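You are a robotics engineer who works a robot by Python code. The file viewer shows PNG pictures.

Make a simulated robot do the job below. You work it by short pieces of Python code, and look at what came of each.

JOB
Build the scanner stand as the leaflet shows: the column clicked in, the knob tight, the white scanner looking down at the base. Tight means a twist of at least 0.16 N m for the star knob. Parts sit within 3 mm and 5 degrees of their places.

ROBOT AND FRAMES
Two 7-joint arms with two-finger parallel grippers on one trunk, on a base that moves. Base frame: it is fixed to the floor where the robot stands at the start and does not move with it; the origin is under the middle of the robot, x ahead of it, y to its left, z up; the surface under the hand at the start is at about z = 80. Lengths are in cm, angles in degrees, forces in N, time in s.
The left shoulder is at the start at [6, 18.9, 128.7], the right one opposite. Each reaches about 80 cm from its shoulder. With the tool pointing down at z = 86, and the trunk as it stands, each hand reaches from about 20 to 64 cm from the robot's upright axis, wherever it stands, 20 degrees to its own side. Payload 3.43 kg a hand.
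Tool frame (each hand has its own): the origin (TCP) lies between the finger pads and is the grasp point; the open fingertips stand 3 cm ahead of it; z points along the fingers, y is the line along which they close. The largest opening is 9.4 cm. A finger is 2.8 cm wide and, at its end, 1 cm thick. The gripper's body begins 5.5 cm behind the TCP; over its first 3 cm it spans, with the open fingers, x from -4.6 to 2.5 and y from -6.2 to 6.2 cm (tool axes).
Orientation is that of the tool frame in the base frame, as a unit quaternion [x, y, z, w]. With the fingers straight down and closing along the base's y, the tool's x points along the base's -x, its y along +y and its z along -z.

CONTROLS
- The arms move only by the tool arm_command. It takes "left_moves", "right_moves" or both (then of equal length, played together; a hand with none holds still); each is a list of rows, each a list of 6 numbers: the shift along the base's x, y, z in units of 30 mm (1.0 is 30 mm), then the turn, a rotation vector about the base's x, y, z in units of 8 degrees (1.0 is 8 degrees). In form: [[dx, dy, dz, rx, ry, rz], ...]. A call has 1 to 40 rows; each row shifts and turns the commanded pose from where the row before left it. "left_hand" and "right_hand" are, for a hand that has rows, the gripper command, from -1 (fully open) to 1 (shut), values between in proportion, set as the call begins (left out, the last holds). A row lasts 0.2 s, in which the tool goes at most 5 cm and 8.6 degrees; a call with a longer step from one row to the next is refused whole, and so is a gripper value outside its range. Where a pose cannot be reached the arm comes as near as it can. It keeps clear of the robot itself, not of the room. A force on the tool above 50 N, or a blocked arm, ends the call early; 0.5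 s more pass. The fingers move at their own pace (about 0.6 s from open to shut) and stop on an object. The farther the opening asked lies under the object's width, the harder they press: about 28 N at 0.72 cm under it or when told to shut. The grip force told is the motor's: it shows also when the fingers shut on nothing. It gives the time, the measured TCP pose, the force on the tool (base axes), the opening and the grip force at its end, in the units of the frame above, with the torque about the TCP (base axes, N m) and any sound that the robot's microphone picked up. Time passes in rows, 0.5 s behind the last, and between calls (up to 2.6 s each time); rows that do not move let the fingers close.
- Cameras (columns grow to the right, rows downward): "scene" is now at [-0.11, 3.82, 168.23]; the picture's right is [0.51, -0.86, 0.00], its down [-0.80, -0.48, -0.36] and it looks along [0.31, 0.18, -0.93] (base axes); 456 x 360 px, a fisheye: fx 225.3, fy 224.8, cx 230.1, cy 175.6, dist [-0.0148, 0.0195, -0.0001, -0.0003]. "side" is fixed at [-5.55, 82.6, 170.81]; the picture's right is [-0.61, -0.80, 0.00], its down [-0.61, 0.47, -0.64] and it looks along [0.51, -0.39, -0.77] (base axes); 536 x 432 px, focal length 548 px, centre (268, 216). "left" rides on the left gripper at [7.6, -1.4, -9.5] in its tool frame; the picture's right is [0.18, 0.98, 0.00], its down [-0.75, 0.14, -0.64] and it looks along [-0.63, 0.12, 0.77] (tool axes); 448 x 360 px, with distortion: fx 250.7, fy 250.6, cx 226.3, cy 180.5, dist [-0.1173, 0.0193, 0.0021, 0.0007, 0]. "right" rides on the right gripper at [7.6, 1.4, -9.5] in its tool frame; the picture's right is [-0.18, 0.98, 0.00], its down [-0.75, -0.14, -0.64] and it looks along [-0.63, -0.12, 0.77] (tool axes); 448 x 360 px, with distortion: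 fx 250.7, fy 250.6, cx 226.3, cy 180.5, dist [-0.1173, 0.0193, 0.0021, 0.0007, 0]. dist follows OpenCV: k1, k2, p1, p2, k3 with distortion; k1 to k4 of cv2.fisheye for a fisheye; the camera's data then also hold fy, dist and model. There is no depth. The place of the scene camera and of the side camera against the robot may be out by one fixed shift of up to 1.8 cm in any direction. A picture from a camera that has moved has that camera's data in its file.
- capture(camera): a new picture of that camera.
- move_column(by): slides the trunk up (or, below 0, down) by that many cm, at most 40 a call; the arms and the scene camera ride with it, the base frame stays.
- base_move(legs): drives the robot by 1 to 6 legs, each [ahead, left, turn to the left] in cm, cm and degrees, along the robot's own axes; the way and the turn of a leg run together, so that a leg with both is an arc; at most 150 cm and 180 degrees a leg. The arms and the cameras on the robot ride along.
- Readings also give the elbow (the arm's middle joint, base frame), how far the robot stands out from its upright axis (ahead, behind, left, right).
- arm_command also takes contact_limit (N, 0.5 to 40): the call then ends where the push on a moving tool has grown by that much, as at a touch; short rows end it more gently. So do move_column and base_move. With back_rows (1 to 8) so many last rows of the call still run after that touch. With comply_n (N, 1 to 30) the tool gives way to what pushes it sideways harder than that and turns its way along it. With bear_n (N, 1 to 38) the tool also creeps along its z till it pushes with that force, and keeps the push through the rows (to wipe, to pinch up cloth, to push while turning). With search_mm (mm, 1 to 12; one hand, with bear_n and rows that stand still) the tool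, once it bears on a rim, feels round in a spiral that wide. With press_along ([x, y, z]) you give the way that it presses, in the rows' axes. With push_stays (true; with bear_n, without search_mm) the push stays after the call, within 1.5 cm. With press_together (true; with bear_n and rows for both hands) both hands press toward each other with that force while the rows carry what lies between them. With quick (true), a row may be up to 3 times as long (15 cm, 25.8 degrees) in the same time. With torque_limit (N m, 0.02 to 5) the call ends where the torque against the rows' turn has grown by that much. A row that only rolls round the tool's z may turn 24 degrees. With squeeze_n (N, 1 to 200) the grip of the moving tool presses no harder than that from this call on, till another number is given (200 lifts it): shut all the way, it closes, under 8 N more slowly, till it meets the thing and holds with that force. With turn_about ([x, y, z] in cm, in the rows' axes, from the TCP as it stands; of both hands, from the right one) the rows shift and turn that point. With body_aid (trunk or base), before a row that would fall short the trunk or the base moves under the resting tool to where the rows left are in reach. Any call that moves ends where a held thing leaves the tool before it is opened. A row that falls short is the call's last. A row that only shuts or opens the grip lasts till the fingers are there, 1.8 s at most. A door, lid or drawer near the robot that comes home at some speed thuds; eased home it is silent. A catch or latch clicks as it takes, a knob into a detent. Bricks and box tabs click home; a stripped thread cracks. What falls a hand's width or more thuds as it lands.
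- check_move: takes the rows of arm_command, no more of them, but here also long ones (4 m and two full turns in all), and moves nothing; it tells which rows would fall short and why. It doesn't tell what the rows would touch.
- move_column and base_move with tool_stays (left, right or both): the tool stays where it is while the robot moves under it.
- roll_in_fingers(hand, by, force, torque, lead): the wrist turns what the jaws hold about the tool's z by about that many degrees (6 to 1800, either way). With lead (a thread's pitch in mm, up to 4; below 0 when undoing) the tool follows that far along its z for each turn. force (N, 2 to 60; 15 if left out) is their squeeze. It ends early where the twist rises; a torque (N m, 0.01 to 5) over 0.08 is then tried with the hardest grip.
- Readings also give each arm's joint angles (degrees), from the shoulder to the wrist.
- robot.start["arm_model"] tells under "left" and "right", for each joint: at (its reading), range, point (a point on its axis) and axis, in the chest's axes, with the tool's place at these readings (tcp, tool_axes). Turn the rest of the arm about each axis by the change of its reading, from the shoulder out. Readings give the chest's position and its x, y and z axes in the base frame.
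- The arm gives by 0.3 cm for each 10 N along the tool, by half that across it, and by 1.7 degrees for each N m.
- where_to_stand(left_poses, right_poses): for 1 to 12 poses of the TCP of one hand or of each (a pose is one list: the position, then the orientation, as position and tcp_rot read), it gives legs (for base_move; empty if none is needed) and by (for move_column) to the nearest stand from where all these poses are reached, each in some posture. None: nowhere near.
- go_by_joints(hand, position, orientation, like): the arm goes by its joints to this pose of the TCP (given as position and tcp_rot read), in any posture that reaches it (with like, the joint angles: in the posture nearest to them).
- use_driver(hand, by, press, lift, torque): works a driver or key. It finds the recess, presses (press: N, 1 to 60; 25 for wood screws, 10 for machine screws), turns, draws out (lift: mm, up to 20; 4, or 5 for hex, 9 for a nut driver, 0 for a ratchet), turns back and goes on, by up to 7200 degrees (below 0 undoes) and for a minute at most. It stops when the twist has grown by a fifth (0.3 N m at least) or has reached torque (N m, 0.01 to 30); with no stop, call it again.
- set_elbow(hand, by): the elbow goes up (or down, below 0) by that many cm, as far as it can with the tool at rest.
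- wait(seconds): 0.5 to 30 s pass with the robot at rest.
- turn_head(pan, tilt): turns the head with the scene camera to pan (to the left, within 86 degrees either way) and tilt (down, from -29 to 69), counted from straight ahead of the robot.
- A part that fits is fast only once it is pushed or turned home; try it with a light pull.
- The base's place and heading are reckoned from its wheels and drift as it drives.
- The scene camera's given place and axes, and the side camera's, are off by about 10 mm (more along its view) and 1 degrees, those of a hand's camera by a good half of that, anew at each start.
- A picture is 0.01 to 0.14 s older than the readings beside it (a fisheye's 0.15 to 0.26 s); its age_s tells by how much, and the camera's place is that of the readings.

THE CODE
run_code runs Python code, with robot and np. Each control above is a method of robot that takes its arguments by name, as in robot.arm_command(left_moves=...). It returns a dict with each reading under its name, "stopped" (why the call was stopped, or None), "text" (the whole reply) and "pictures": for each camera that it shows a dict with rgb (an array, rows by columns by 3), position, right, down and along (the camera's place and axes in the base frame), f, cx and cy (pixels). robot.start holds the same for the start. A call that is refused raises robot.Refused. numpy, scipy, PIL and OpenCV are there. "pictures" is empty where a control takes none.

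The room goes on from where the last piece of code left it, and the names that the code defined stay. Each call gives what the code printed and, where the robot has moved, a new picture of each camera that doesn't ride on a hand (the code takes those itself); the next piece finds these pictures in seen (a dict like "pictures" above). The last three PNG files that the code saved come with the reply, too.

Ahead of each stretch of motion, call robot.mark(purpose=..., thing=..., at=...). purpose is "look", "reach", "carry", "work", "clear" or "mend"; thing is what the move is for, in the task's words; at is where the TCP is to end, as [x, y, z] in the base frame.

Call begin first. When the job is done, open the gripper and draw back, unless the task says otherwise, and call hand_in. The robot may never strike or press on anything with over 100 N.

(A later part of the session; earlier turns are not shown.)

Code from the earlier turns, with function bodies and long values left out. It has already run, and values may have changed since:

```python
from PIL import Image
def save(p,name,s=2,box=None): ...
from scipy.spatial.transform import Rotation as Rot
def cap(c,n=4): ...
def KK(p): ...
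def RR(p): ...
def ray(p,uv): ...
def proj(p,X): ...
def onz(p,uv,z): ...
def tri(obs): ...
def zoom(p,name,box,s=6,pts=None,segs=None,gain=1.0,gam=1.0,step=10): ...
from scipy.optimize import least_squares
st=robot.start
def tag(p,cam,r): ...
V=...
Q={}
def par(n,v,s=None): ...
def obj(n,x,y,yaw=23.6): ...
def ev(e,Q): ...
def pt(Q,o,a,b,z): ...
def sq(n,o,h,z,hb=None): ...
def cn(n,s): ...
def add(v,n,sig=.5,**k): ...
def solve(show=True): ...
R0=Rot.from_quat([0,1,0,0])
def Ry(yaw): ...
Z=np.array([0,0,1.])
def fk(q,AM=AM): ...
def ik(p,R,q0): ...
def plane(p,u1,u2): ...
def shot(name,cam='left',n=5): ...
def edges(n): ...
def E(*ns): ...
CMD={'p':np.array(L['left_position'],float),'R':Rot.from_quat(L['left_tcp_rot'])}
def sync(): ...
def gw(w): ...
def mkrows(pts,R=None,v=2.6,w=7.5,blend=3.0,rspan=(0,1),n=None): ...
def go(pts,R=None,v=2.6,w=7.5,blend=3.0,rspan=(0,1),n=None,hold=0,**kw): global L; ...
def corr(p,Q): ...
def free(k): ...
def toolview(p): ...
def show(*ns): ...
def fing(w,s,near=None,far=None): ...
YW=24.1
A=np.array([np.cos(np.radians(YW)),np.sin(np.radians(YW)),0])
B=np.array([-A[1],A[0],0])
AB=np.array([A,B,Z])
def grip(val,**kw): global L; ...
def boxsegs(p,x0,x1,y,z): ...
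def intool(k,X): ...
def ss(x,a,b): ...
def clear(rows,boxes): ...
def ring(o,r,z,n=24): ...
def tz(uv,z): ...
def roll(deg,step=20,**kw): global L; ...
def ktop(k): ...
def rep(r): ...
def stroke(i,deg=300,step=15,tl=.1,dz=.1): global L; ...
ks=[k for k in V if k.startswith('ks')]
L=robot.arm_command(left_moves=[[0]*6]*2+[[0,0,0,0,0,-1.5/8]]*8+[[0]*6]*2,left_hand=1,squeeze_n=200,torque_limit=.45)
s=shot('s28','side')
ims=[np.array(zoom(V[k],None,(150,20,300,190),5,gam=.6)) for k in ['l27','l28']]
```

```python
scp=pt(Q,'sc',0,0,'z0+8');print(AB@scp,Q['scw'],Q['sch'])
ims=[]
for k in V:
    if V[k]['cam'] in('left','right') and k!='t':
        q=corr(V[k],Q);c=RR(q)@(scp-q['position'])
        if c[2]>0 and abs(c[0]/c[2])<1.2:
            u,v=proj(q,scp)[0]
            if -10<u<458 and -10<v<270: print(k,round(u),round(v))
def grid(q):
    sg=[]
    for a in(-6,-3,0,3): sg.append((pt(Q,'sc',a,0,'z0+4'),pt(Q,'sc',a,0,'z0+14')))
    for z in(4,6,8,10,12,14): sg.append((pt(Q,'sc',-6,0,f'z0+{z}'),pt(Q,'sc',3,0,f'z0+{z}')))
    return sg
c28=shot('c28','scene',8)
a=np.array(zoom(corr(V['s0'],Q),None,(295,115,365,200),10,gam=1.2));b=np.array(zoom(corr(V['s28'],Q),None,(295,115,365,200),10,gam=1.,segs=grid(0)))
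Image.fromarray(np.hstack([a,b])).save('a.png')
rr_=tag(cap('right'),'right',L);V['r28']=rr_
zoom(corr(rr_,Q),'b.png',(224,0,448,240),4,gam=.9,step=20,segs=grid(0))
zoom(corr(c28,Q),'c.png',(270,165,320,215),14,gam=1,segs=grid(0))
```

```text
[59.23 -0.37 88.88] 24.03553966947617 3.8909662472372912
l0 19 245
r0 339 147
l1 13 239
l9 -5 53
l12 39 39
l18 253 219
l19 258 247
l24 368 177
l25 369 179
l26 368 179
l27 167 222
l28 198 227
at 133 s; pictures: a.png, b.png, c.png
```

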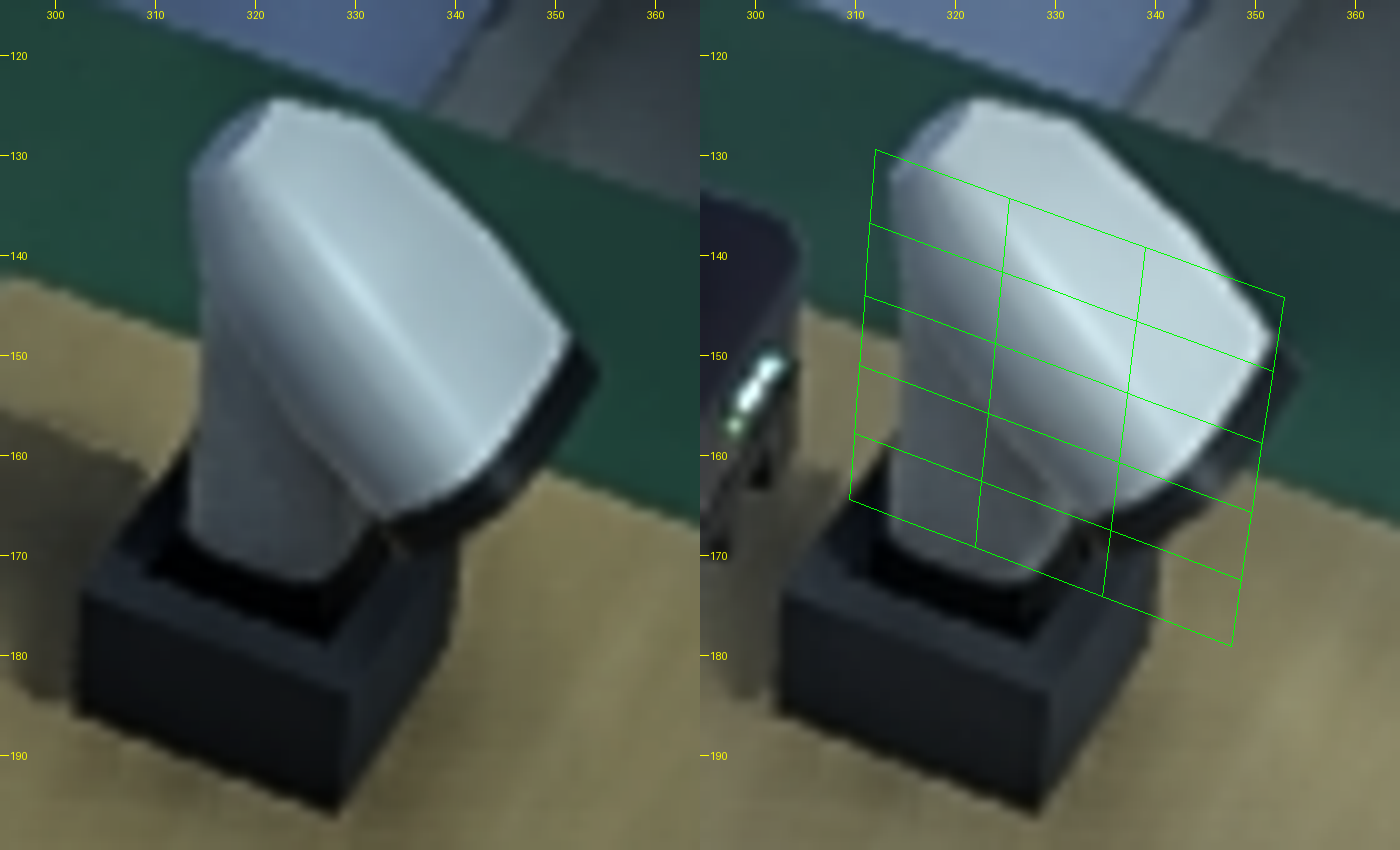

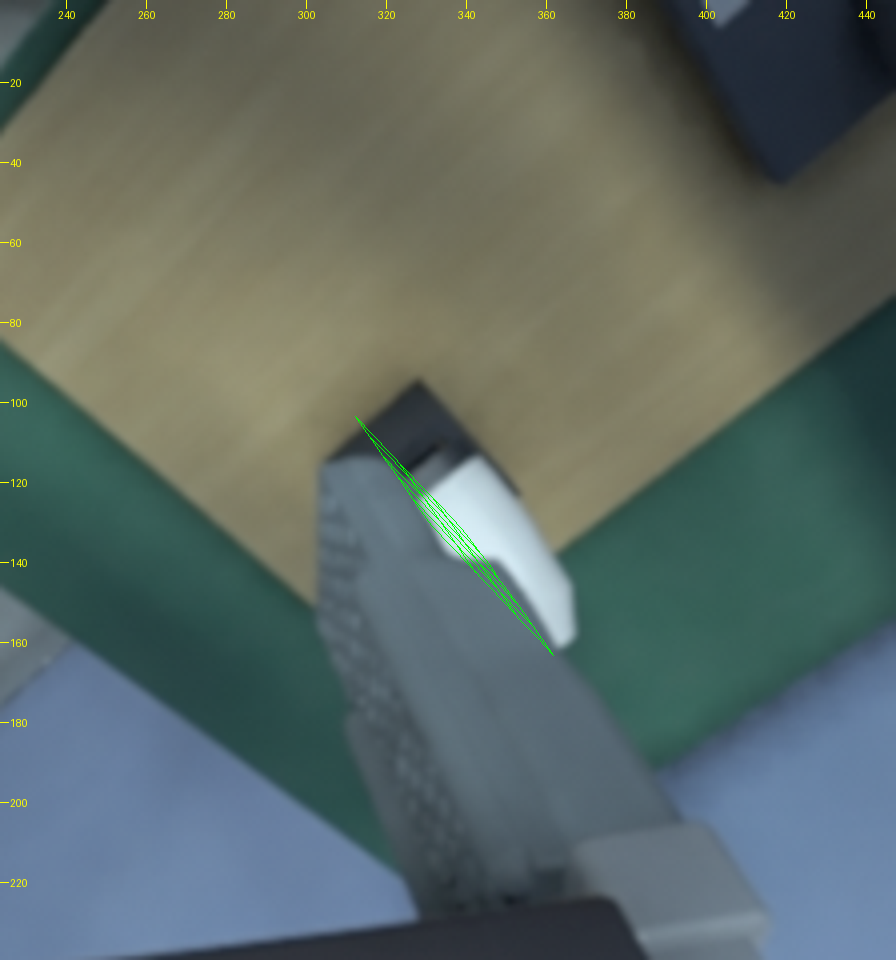

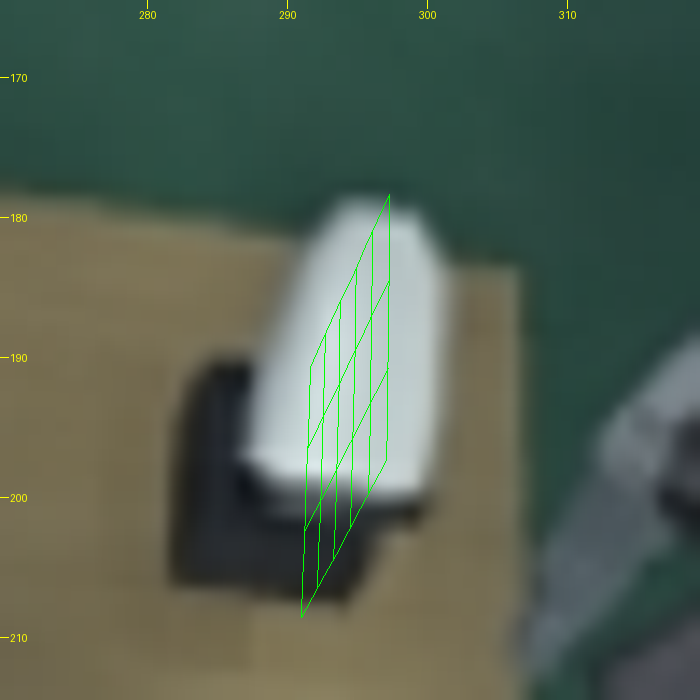

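```python
robot.mark(purpose='clear',thing='star knob',at=[41.2,47.7,111])
grip(gw(8.6));sync()
sg=pt(Q,'sc',-1.2,0,0);g=CMD['p']*[1,1,0]
robot.mark(purpose='reach',thing='white scanner',at=[sg[0],sg[1],92.5])
go([g+Z*111.5,sg+B*6+Z*110,sg+Z*102],Ry(YW),blend=[2.2,6],rspan=(.1,.95),v=2.6,w=8)
p=shot('l29');s=shot('s29','side')
zoom(corr(p,Q),'a.png',(150,0,320,190),6,gam=1,segs=E('scT'))
ims=[np.array(zoom(corr(V['l12'],Q),None,(0,0,90,100),8,segs=grid(0))),np.array(zoom(corr(V['l25'],Q),None,(330,130,430,230),8,segs=grid(0)))];Image.fromarray(np.hstack(ims)).save('b.png')
zoom(s,'c.png',(235,150,345,290),7,gam=.7)
```

```text
t 133.6 | pos [41.22, 47.65, 106.62] ab [57.08 26.67] yaw,ry,rx [-61.85  -0.49  -0.29] | Fab [0.66 0.25 0.4 ] Mab [-0.03  0.03  0.06] | w 8.59 0.0
   >> left_mean force: [0.37, 0.37, 0.03]
t 137.1 | pos [52.9, 23.32, 101.99] ab [57.81 -0.31] yaw,ry,rx [23.9  0.  -0. ] | Fab [-0.66 -0.25  0.7 ] Mab [-0.02 -0.01  0.01] | w 8.59 0.1
l29 cam in tool [ 7.52 -1.37 -9.45] tcp [ 52.9   23.32 101.99]
at 137 s; pictures: scene, side, a.png, b.png, c.png
```

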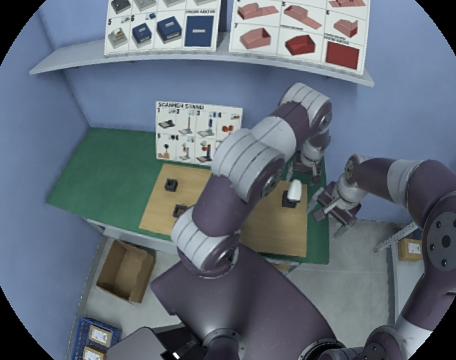

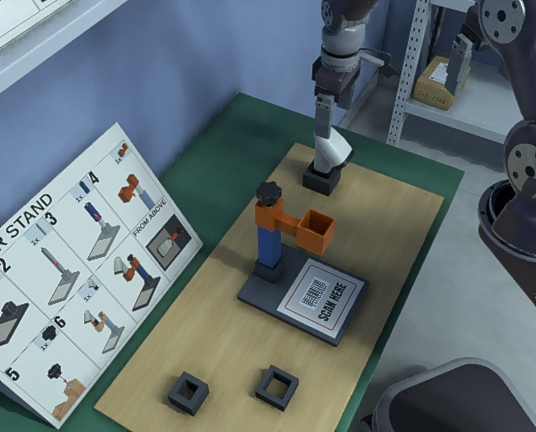

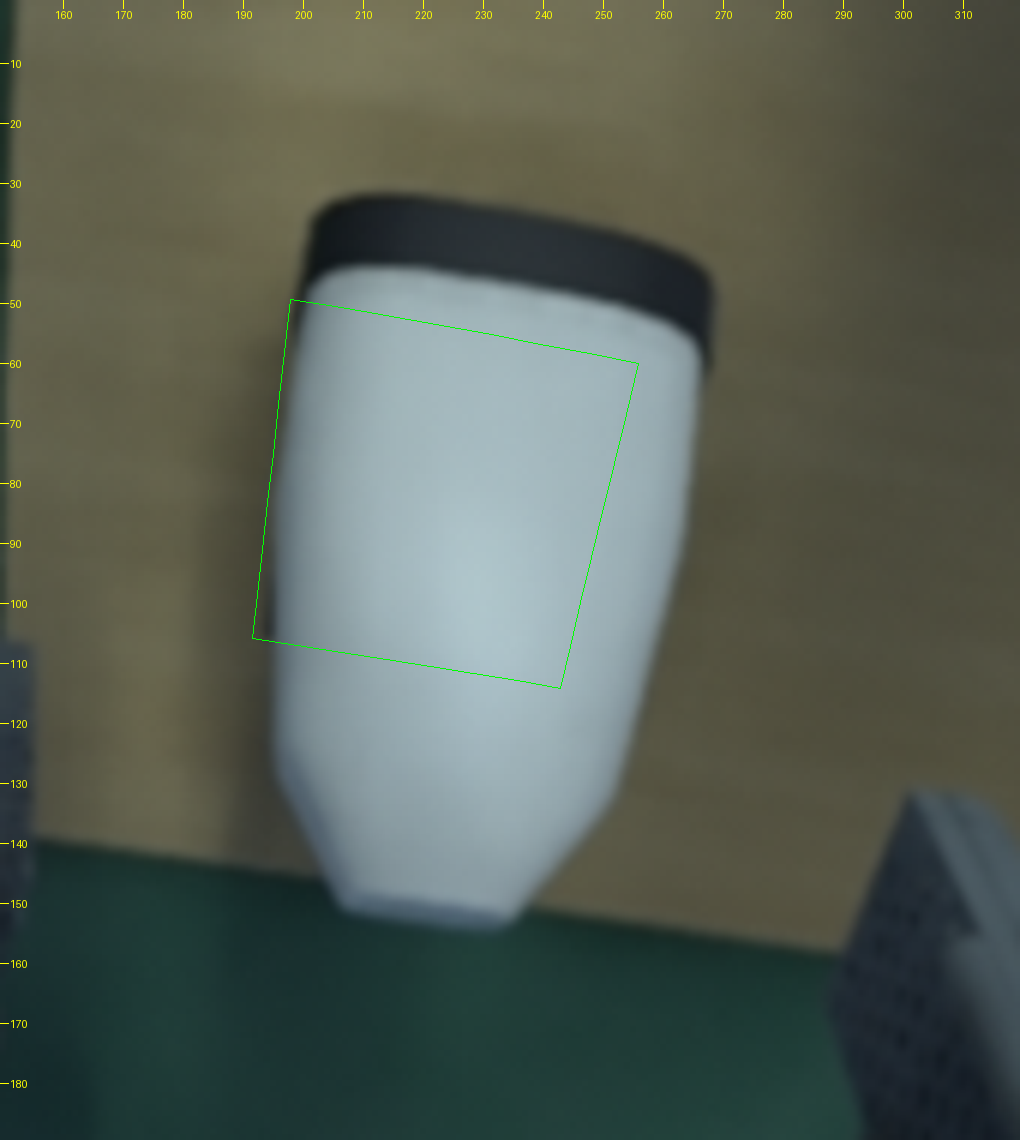

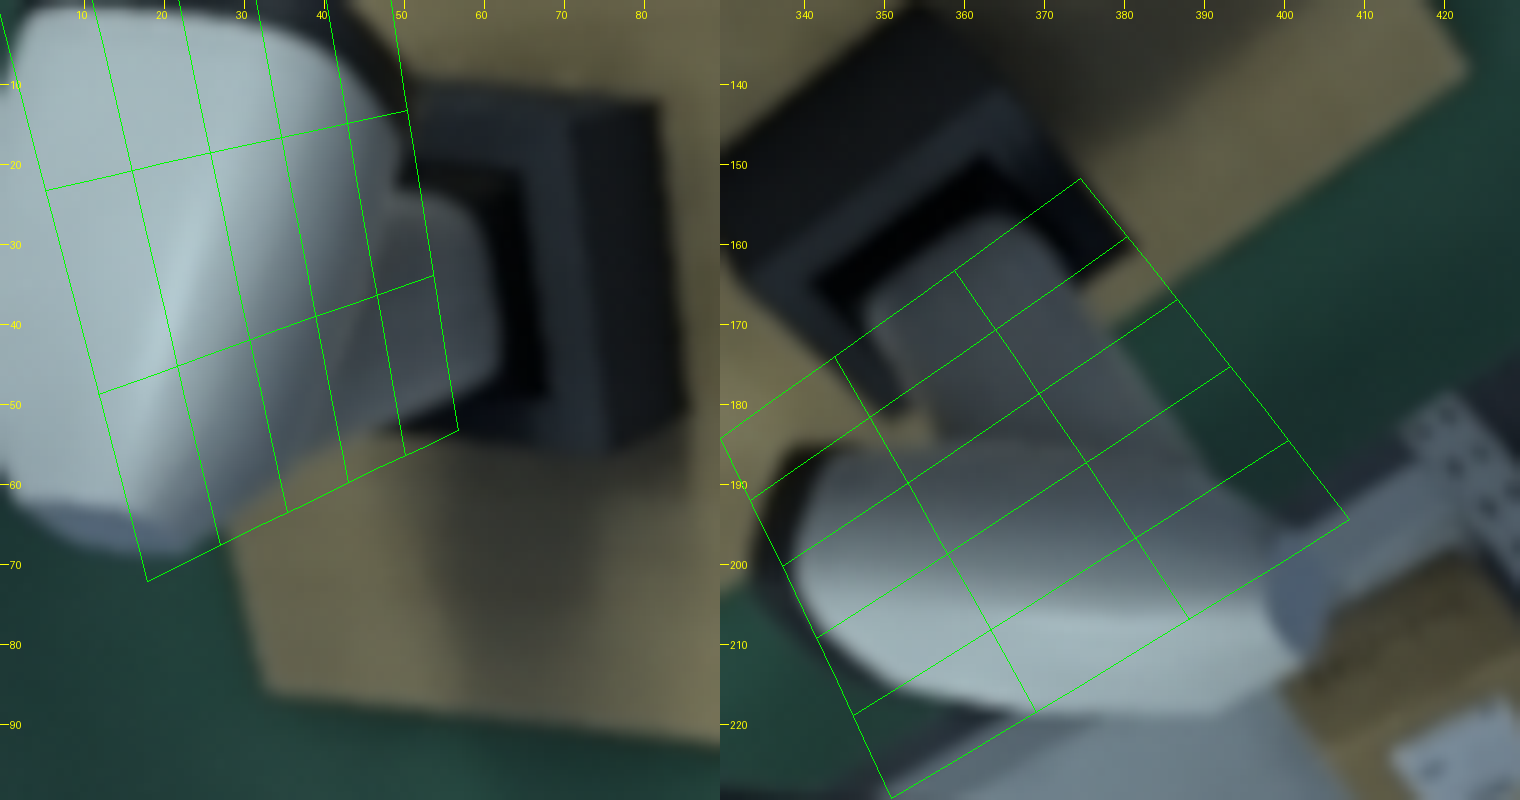

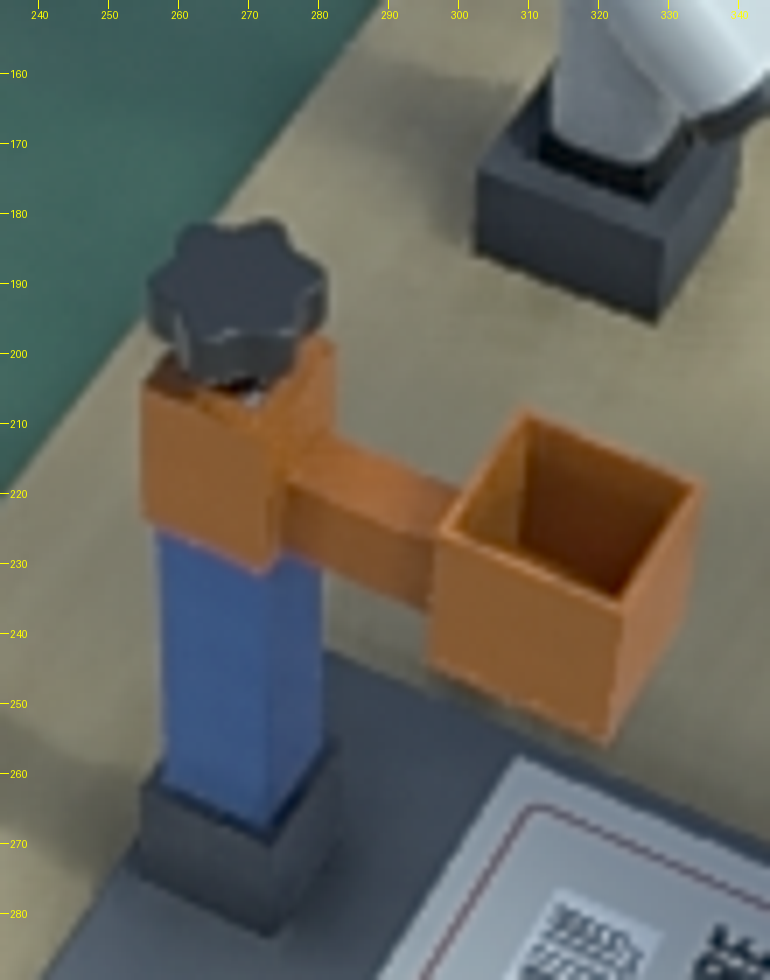

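```python
from scipy.spatial import ConvexHull
SIL={'s0':[(313.5,132),(316,128),(322,124.2),(327,125),(332,126.7),(343,137.5),(351.5,148),(354.3,151.5),(351,158),(345,165.5),(339,169),(335,169.7)],
'l29':[(201.5,36),(206,32.3),(215,31.3),(240,35),(260,40.5),(268,47),(267,60),(263.5,90),(258,110),(252,132),(244,143),(235,153),(220,153.5),(207,151),(200,139),(195,126),(195.2,100),(197,75)],
'l25':[(338,186),(334,195),(334,202),(343,212),(352,216.5),(372,219),(392,218.5),(402,212),(405,203),(402,196),(392,190),(375,185),(355,184.7),(345,185.2)],
'l12':[(1,62),(9,67),(21,68.5),(26,65),(36,56),(49.5,17)]}
def head(x):
    a0,z0,th,b0=x[:4];S=[0,x[4],x[5],x[6]];W=x[7:11];Hh=x[11:15];t=np.linspace(0,2*np.pi,32,endpoint=False);e=2/x[15];th=np.radians(th);P_=[]
    for s,w,h in zip(S,W,Hh):
        y=w*np.sign(np.cos(t))*np.abs(np.cos(t))**e;n=h*np.sign(np.sin(t))*np.abs(np.sin(t))**e
        P_.append(np.c_[a0-s*np.cos(th)-n*np.sin(th),b0+y,z0-s*np.sin(th)+n*np.cos(th)])
    return np.vstack(P_)@AB+pt(Q,'sc',0,0,'z0')
CV={k:corr(V[k],Q) for k in SIL};x0=np.array([2,14,45,0,2,5,9,1,1.9,2.4,2.6,1,1.7,1.9,2,3.5])
def f(x):
    X=head(x);r=[]
    for k in SIL:
        H_=ConvexHull(proj(CV[k],X)).equations;r+=list((np.array(SIL[k])@H_[:,:2].T+H_[:,2]).max(1))
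    return np.r_[r,(x-x0)*[.3,.3,.05,1,1,1,1,1,1,1,1,1,1,1,1,1]]
sol=least_squares(f,x0,loss='soft_l1');x=sol.x;print(x,sol.cost);X=head(x);print('top',X[:,2].max())
for s,w in zip([0,*x[4:7]],x[7:11]): print('a',x[0]-s*np.cos(np.radians(x[2])),'z',Q['z0']+x[1]-s*np.sin(np.radians(x[2])),'half width',w)
# handle foot in the holder
for k,uv in(('l16',[(27,66),(49.5,122)]),('l9',[(27,29),(34.5,62.5)]),('l12',[(64.5,21),(68.5,49)]),('l25',[(340.5,165),(362.5,148.5)]),('s0',[(309,172),(327.5,178.5)])):
    print(k,(onz(corr(V[k],Q),uv,Q['z0']+Q['sch'])-pt(Q,'sc',0,0,'z0'))@AB.T)
print('cup inner',(onz(corr(V['l16'],Q),[(199,91),(262,102.5),(247.5,147.5),(193.5,139.5)],Q['z0']+Q['cuh'])-pt(Q,'a2',0,'-cud','z0'))@Rot.from_euler('z',Q['a2w'],degrees=True).as_matrix())
ims=[np.array(zoom(V['l16'],None,(0,40,100,160),7,gam=.45)),np.array(zoom(V['l9'],None,(0,0,70,84),10,gam=.45))];Image.fromarray(np.hstack(ims)).save('a.png')
```

```text
[ 1.7  14.89 41.49  0.19  1.63  5.05  8.84  1.12  2.2   2.66  2.76  0.92  1.77  2.15  1.84  3.45] 4.466382511991265
top 96.45223584905146
a 1.7029313581637775 z 95.76676067259291 half width 1.1204083943455425
a 0.48053680663081955 z 94.68561985206055 half width 2.2016779674226465
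a -2.0768630484356603 z 92.42374018786495 half width 2.6600388422539143
a -4.919655180591431 z 89.90944673448894 half width 2.76011417812312
l16 [[-2.16  2.05  3.89]
 [ 2.17  1.94  3.89]]
l9 [[-2.11  1.87  3.89]
 [ 2.09  1.91  3.89]]
l12 [[-2.07  2.05  3.89]
 [ 2.14  2.08  3.89]]
l25 [[-2.31  2.04  3.89]
 [ 1.97  2.06  3.89]]
s0 [[ 2.12  1.98  3.89]
 [-2.16  1.8   3.89]]
cup inner [[-1.86 -2.08  4.99]
 [-1.84  2.12  4.99]
 [ 1.79  2.    4.99]
 [ 1.82 -2.04  4.99]]
at 137 s; pictures: a.png
```

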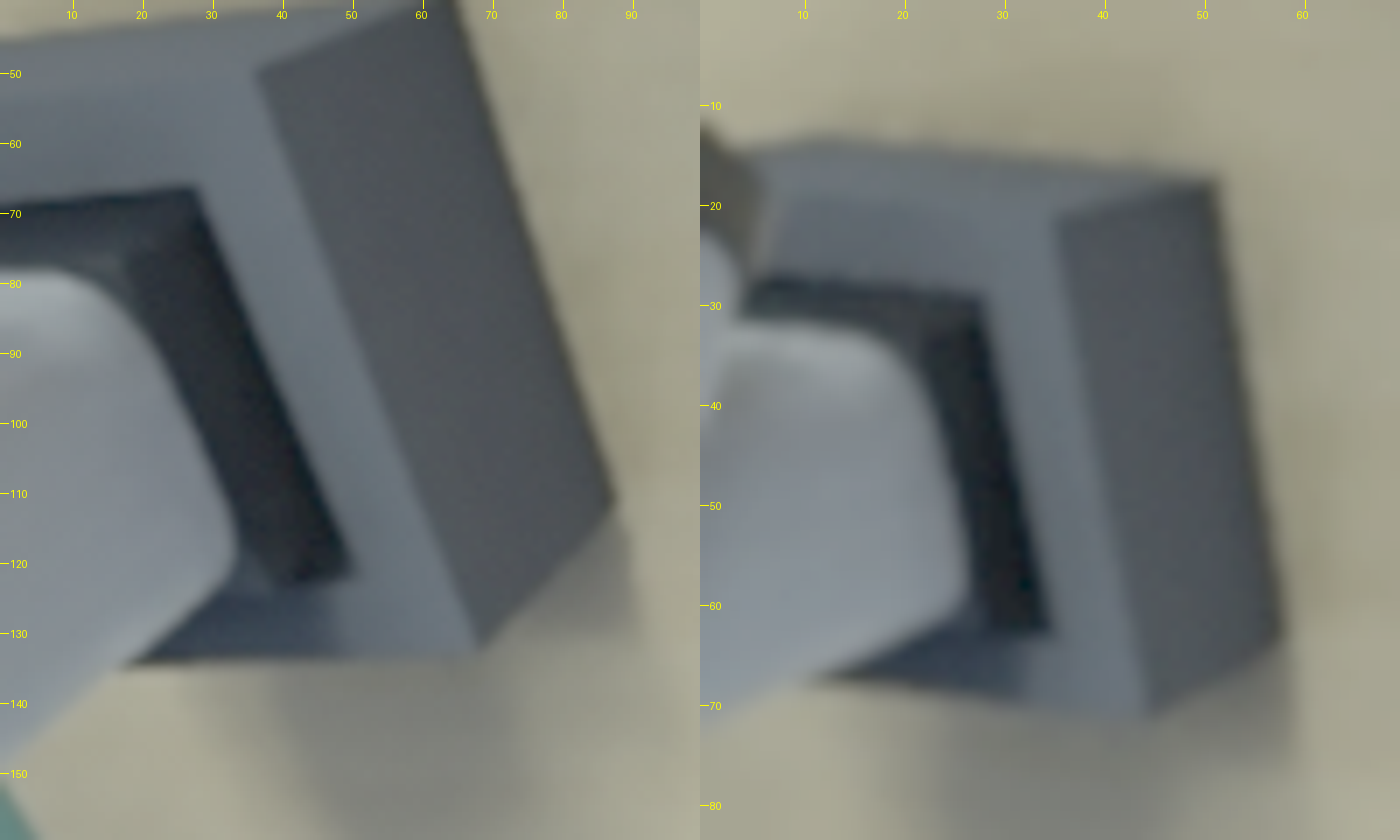

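```python
e=intool('l29',pt(Q,'sc',-2.2,x[3],93.3));print(e);sync()
g=CMD['p']+V['l29']['R']@e
go([g+Z*6,g],Ry(YW),v=.55,blend=1,rspan=(0,.4),contact_limit=4)
assert not L['stopped']
p=shot('l30',n=3);s=shot('s30','side')
grip(1,squeeze_n=25)
p=shot('l31');s=shot('s31','side');scTCP=np.array(L['left_position']);scR=Rot.from_quat(L['left_tcp_rot'])
ims=[np.array(zoom(V[k],None,(130,20,330,230),4,gam=1)) for k in ['l30','l31']];Image.fromarray(np.hstack(ims)).save('a.png')
ims=[np.array(zoom(V[k],None,(290,100,370,205),8,gam=.8)) for k in ['s30','s31']];Image.fromarray(np.hstack(ims)).save('b.png')
```

```text
[0.79 0.07 8.65]
t 141.1 | pos [52.39, 23.18, 93.46] ab [57.29 -0.23] yaw,ry,rx [24.24  0.25  0.06] | Fab [ 1.16  0.14 -0.2 ] Mab [ 0.01 -0.01 -0.04] | w 8.59 0.0
l30 cam in tool [ 7.61 -1.36 -9.5 ] tcp [52.39 23.18 93.46]
t 142.4 | pos [52.43, 23.16, 93.42] ab [57.32 -0.27] yaw,ry,rx [24.37  0.36  0.04] | Fab [-1.08  0.04 -0.1 ] Mab [ 0.03 -0.03 -0.01] | w 5.19 24.8
   >> left_mean force: [-0.25, 0.17, 0.08]
l31 cam in tool [ 7.72 -1.47 -9.44] tcp [52.43 23.16 93.42]
at 142 s; pictures: scene, side, a.png, b.png
```

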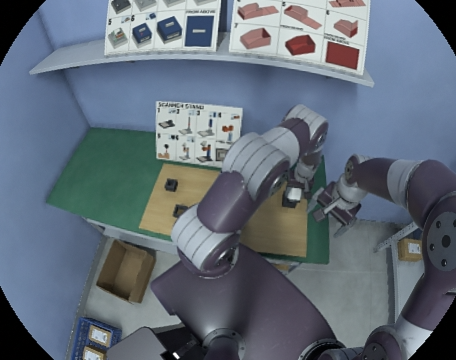

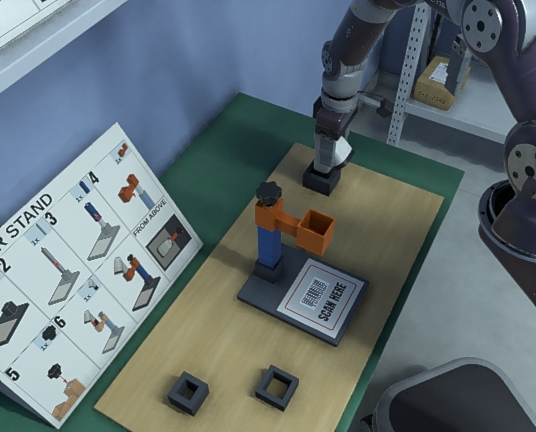

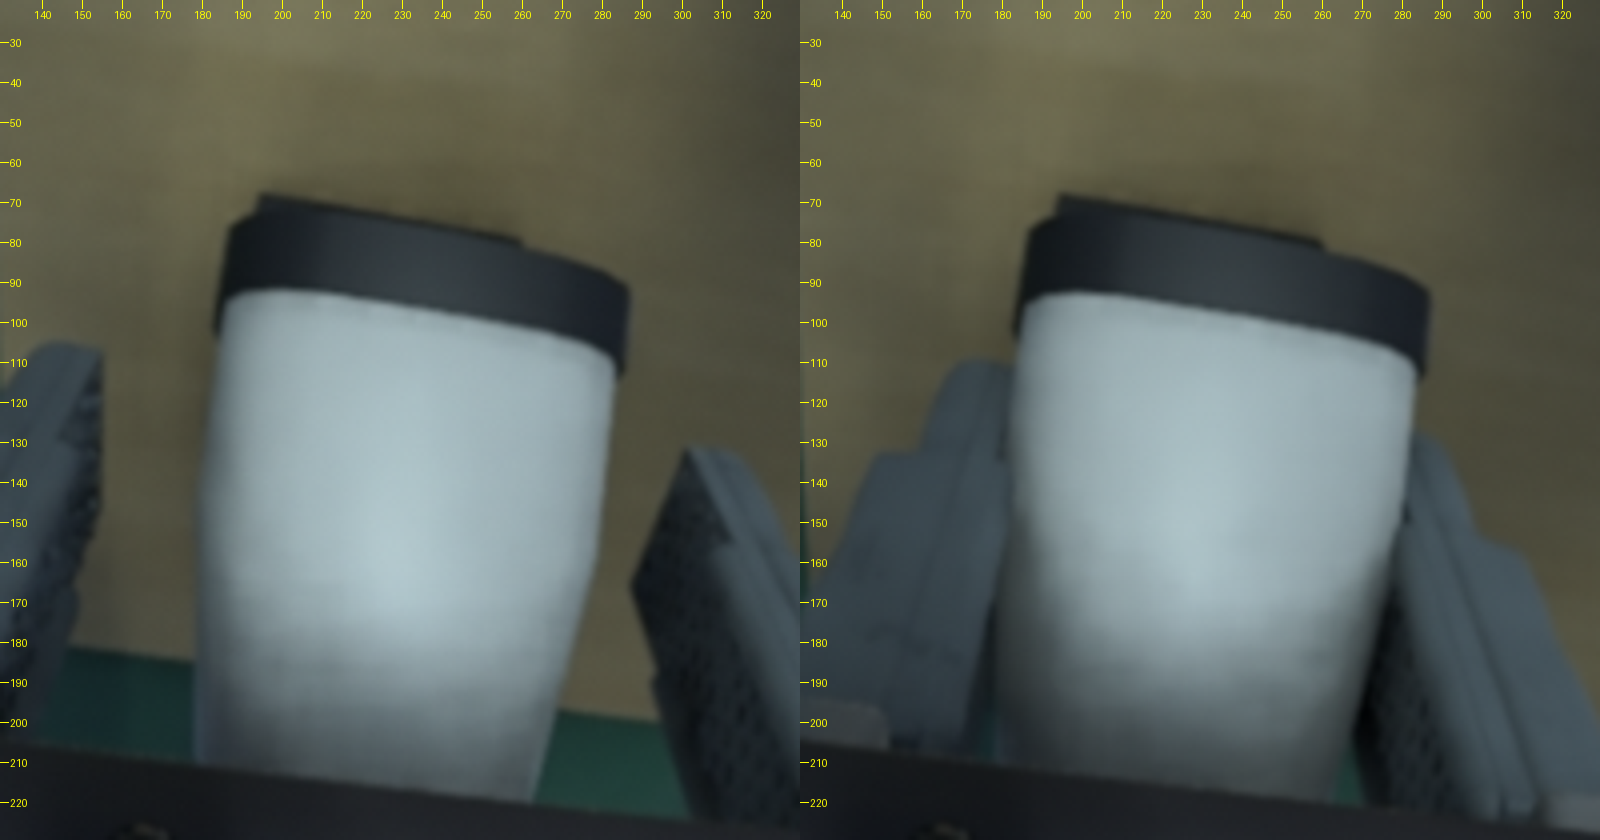

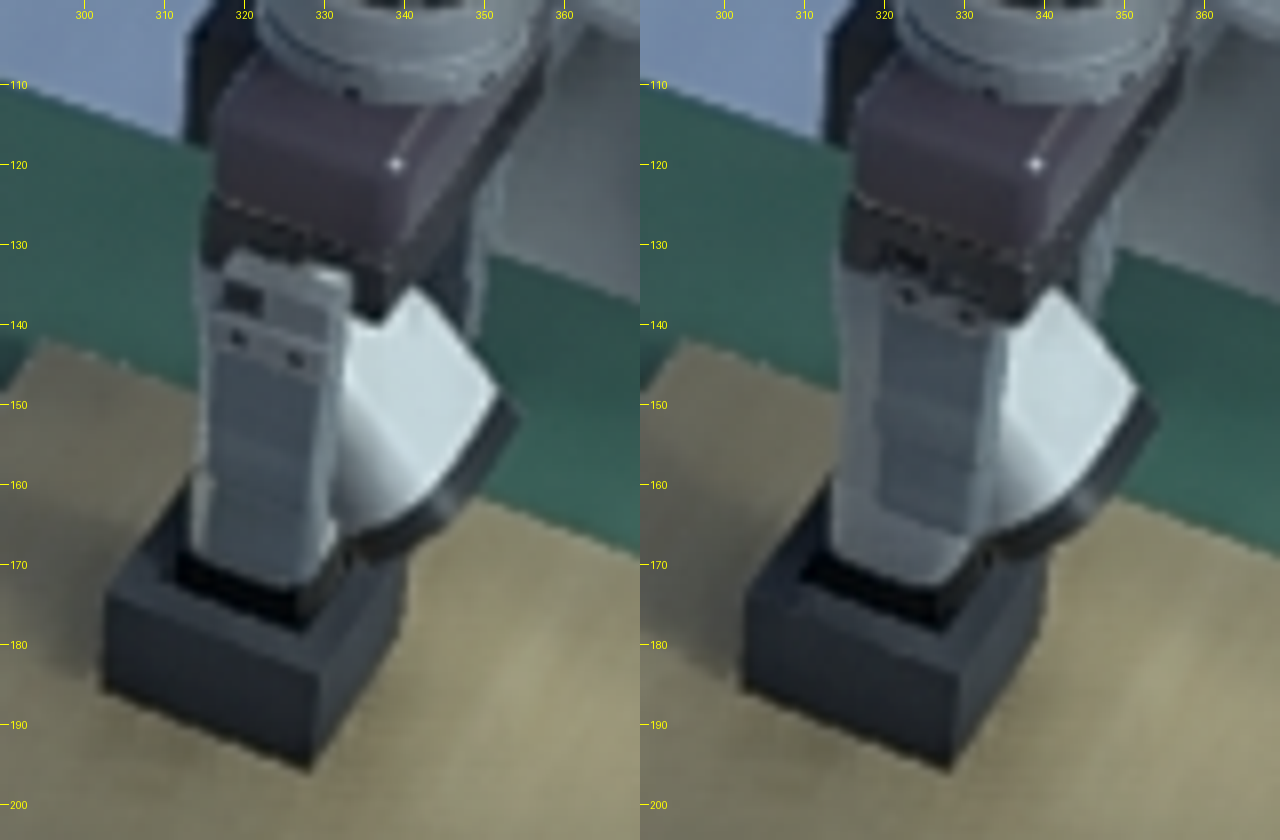

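```python
free('l31');add('l31','scB',mm=(194,67.5),mp=(260.3,79));add('l16','scT',.7,mp=(36,49.5))
solve(False);show('scx','scy','scw','sca','scb')
ft=intool('l31',pt(Q,'sc',0,0,'z0'));print(ft)
cup=pt(Q,'a5',0,'-cud','a5z+cuh');print(AB@cup,Q['a5w']+90)
sync();Rf=Rot.from_euler('z',Q['a5w']+90-24.2,degrees=True)*scR
T=cup+Z*1.0-Rf.apply(ft);g=CMD['p']*[1,1,0];print(T)
robot.mark(purpose='carry',thing='white scanner',at=[T[0],T[1],T[2]-5.5])
go([g+Z*103,np.array([50.5,15,T[2]+.5])@AB,T],Rf,blend=[4,5],v=2.6,rspan=(.2,1))
p=shot('l32');s=shot('s32','side')
ims=[np.array(zoom(corr(V[k],Q),None,(130,20,330,230),4,gam=.8,segs=E('cupT5','cupB5') if k=='l32' else None)) for k in ['l31','l32']];Image.fromarray(np.hstack(ims)).save('a.png')
zoom(s,'b.png',(280,150,360,265),10,gam=.6)
```

```text
scx=54.18, scy=23.89, scw=23.98, sca=3.15, scb=3.00
[-1.98 -0.07 12.51]
[ 48.62  26.78 102.74] 23.58971586385256
[ 31.68  43.55 116.26]
t 146.7 | pos [31.56, 43.57, 116.24] ab [46.6  26.89] yaw,ry,rx [23.9   0.14  0.09] | Fab [ 0.05 -0.13 -1.7 ] Mab [-0.02  0.03  0.01] | w 5.18 24.6
l32 cam in tool [ 7.5  -1.42 -9.51] tcp [ 31.56  43.57 116.24]
at 147 s; pictures: scene, side, a.png, b.png
```

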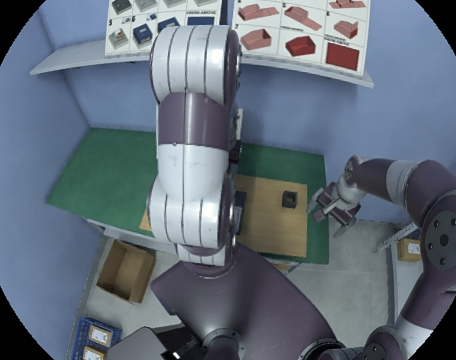

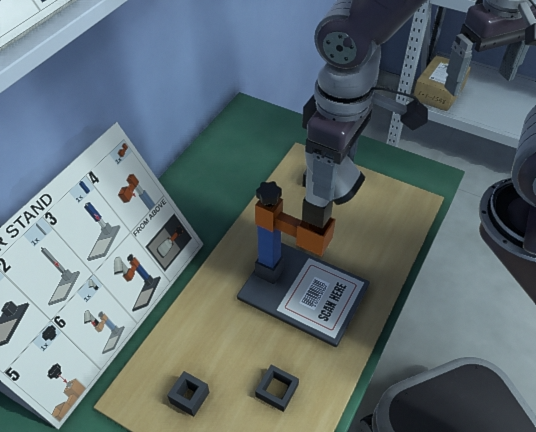

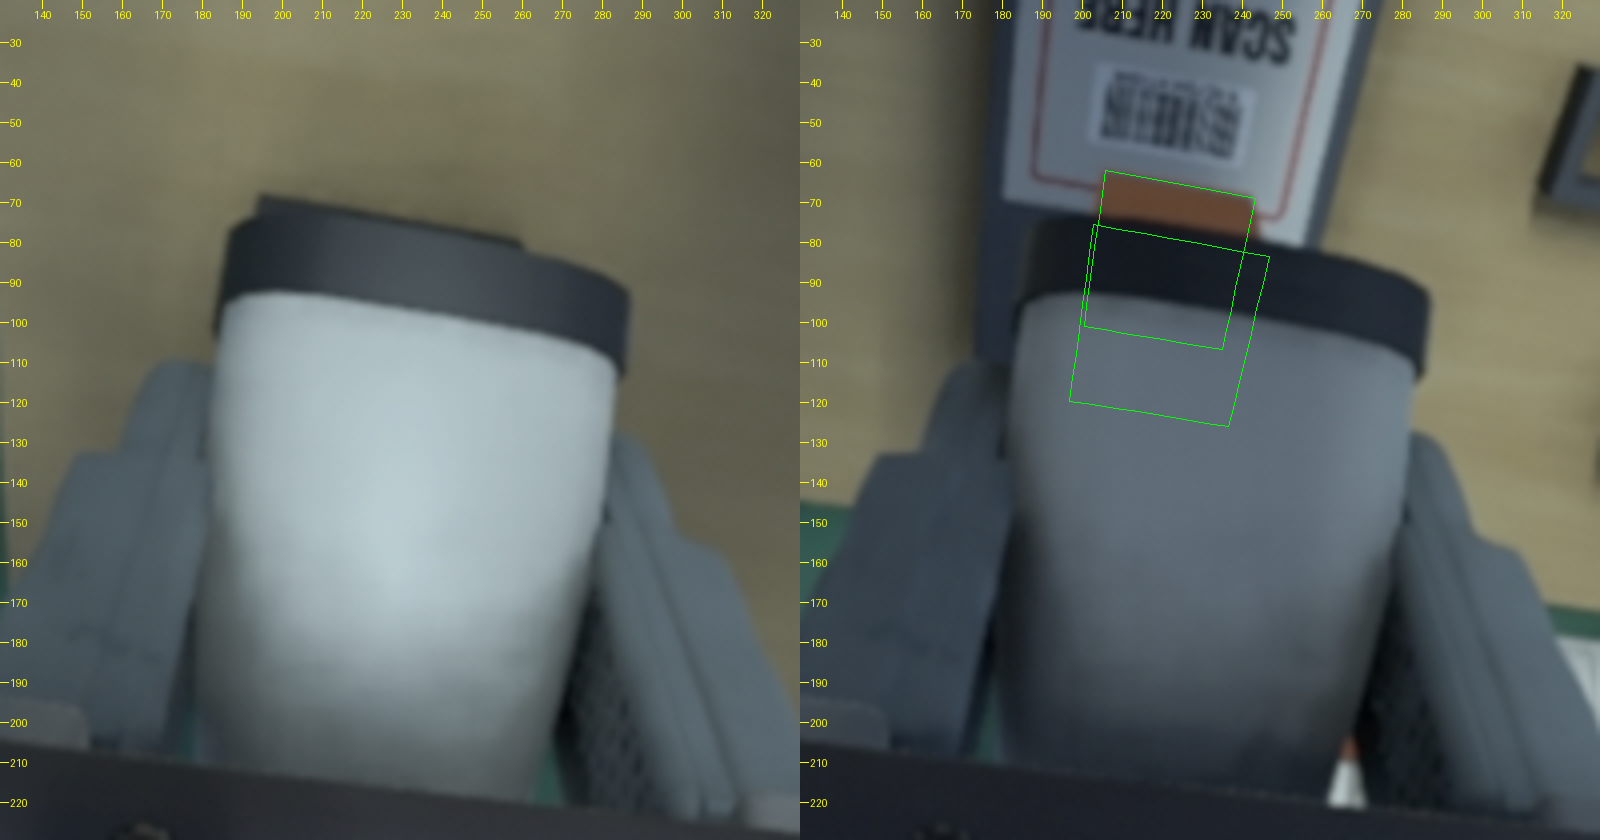

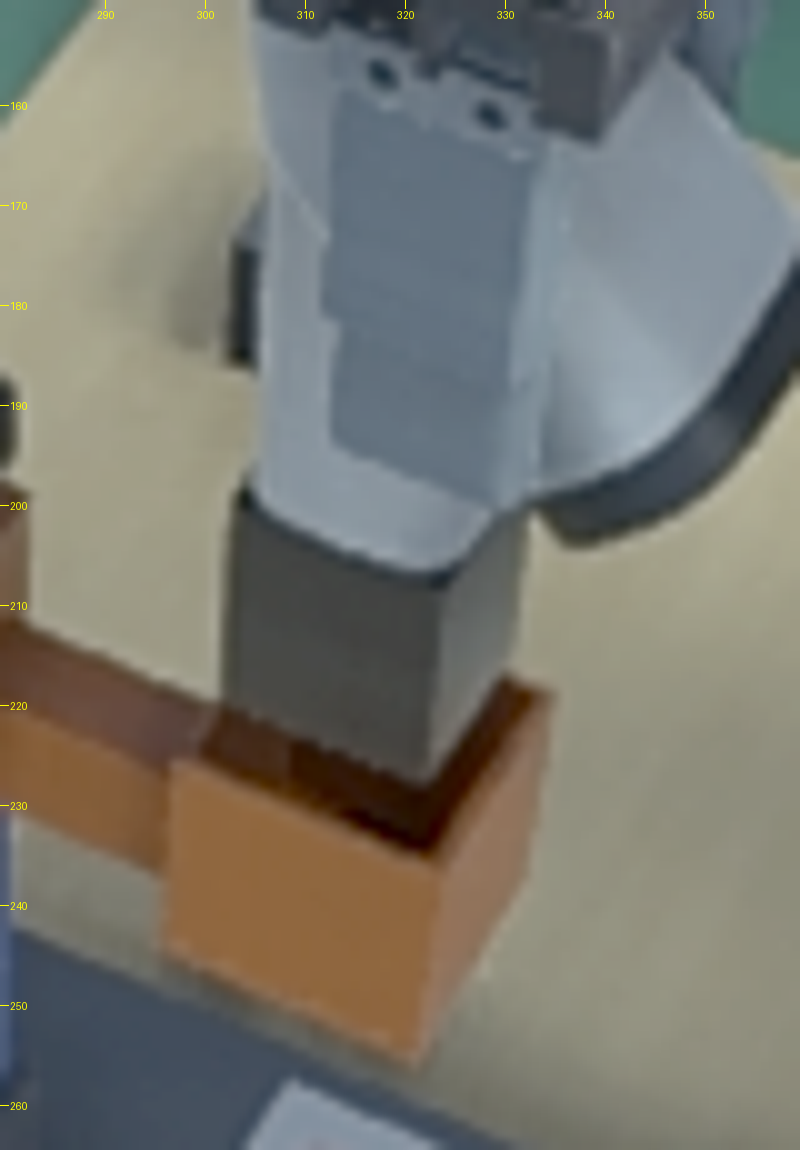

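```python
free('l32');add('l32','cupB5',pm=(205.5,62),mm=(243.5,69.3));add('l32','label',.8,pm=(180,69))
solve(False);cup=pt(Q,'a5',0,'-cud','a5z+cuh');ft=intool('l31',pt(Q,'sc',0,0,'z0'))
e=intool('l32',cup)-ft;print('by hand camera',AB@V['l32']['R']@e)
s=corr(V['s32'],Q)
for dz in(.8,1,1.2):
    X=(onz(s,[(301.5,219.5),(322,228.3),(331,214.5)],cup[2]+dz)-cup)@AB.T;print(dz,X[:,:2].ravel(),'centre',(X[0]+X[2])[:2]/2)
```

```text
by hand camera [ 0.07 -0.06 -0.96]
0.8 [ 1.88  1.28 -1.65  1.3  -1.69 -1.84] centre [ 0.1  -0.28]
1 [ 1.81  1.43 -1.7   1.45 -1.74 -1.69] centre [ 0.03 -0.13]
1.2 [ 1.75  1.57 -1.76  1.6  -1.8  -1.53] centre [-0.03  0.02]
at 147 s; pictures: none, as the robot has not moved
```

```python
sync();g=CMD['p']+A*.03
go(g-Z*6.1,v=.4,contact_limit=5)
p=shot('l33');s=shot('s33','side')
zoom(p,'a.png',(130,20,330,230),4,gam=.8)
zoom(s,'b.png',(250,160,370,275),8,gam=.6)
```

```text
t 150.5 | pos [31.54, 43.58, 110.7] ab [46.59 26.9 ] yaw,ry,rx [23.9   0.14  0.09] | Fab [-0.59  0.15  0.5 ] Mab [0.   0.03 0.03] | w 5.18 24.7
   >> stopped in row 17 (left hand): the force on the tool changed by as much as was asked; the commanded pose now lies on the row's line, as far along as the tool got
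l33 cam in tool [ 7.47 -1.47 -9.61] tcp [ 31.54  43.58 110.7 ]
at 150 s; pictures: scene, side, a.png, b.png
```

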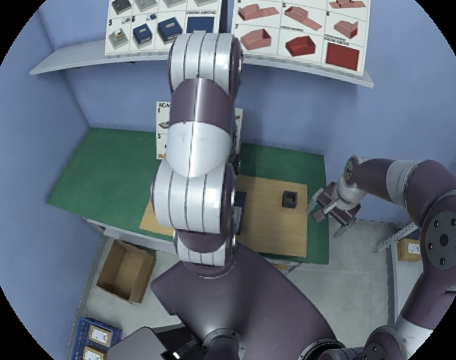

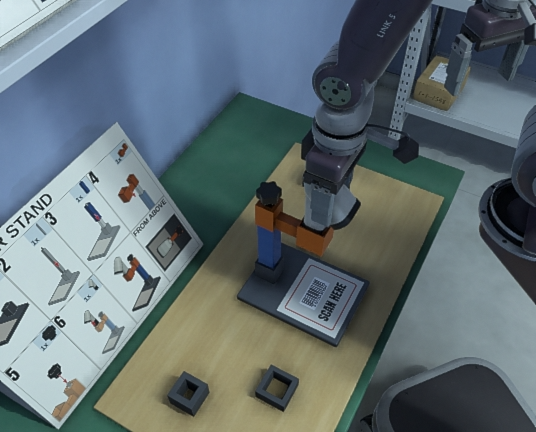

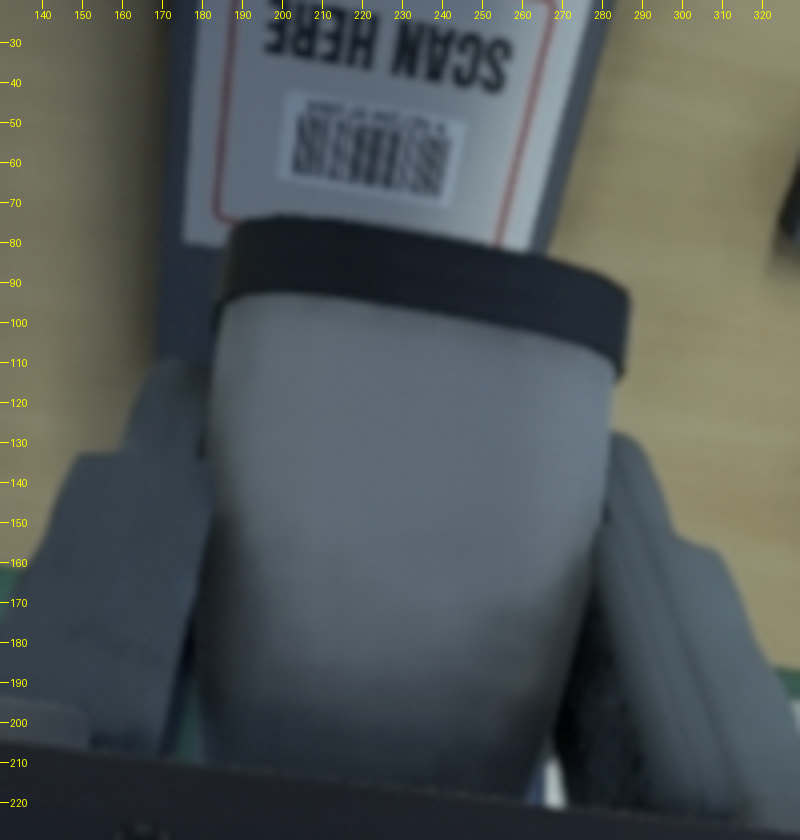

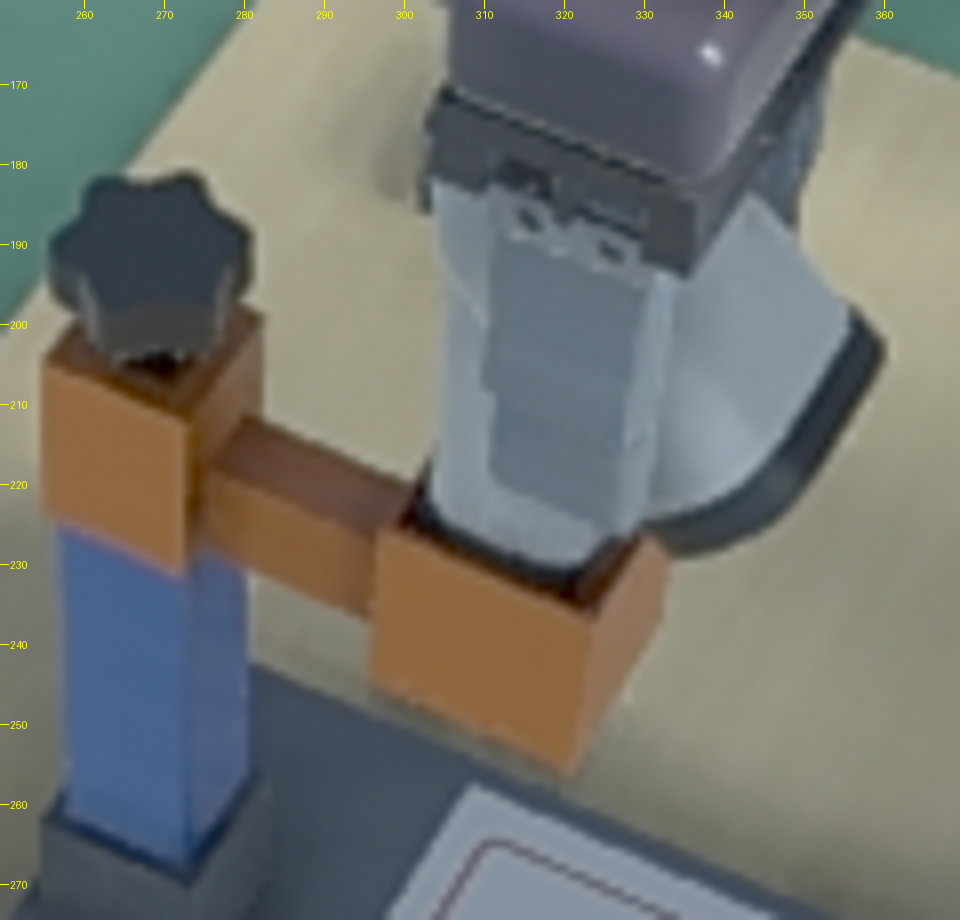

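```python
end=np.array([42,43,120])@AB
robot.mark(purpose='clear',thing='white scanner',at=end.round(1).tolist())
grip(-1,squeeze_n=200);sync();g=CMD['p']*[1,1,0]
go([g+Z*120,end],blend=3.5,v=2.4)
s=shot('s34','side',8);c=shot('c34','scene',8);p=shot('l34')
Xh=head(x)-pt(Q,'sc',0,x[3],'z0');Xh=Rot.from_euler('z',Q['a5w']+90-YW,degrees=True).apply(Xh)+np.r_[cup[:2],98.2]
sc_=corr(s,Q);uv=proj(sc_,Xh);hv=ConvexHull(uv).vertices
zoom(sc_,'a.png',(225,150,385,360),5,gam=.8,pts=uv[hv],segs=E('label'))
zoom(c,'b.png',(130,80,330,270),5,gam=.8,step=20)
zoom(p,'c.png',(0,0,448,300),3,gam=.8,step=40)
# knob height on the stud axis
d=ray(sc_,(268.3,189.7))[0];ax=np.array([Q['a5x'],Q['a5y']]);t_=((ax-sc_['position'][:2])@d[:2])/(d[:2]@d[:2]);kt=sc_['position']+t_*d
print('knob top',kt,'knob underside',kt[2]-Q['knh'],'hub top',Q['a5z']+Q['arh'])
```

```text
t 151.0 | pos [31.5, 43.6, 110.69] ab [46.56 26.94] yaw,ry,rx [23.9   0.22 -0.05] | Fab [ 0.41  0.91 -0.2 ] Mab [-0.05  0.    0.  ] | w 9.41 0.0
   >> left_mean force: [-0.04, 0.15, -0.45]
t 154.0 | pos [20.87, 56.4, 120.14] ab [42.08 42.96] yaw,ry,rx [23.9   0.14  0.09] | Fab [ 0.52  0.43 -0.9 ] Mab [-0.03  0.03  0.02] | w 9.41 0.0
l34 cam in tool [ 7.6  -1.48 -9.42] tcp [ 20.87  56.4  120.14]
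knob top [ 41.23  47.72 105.59] knob underside 102.9089655393763 hub top 102.72098416176854
at 154 s; pictures: scene, side, a.png, b.png, c.png
```

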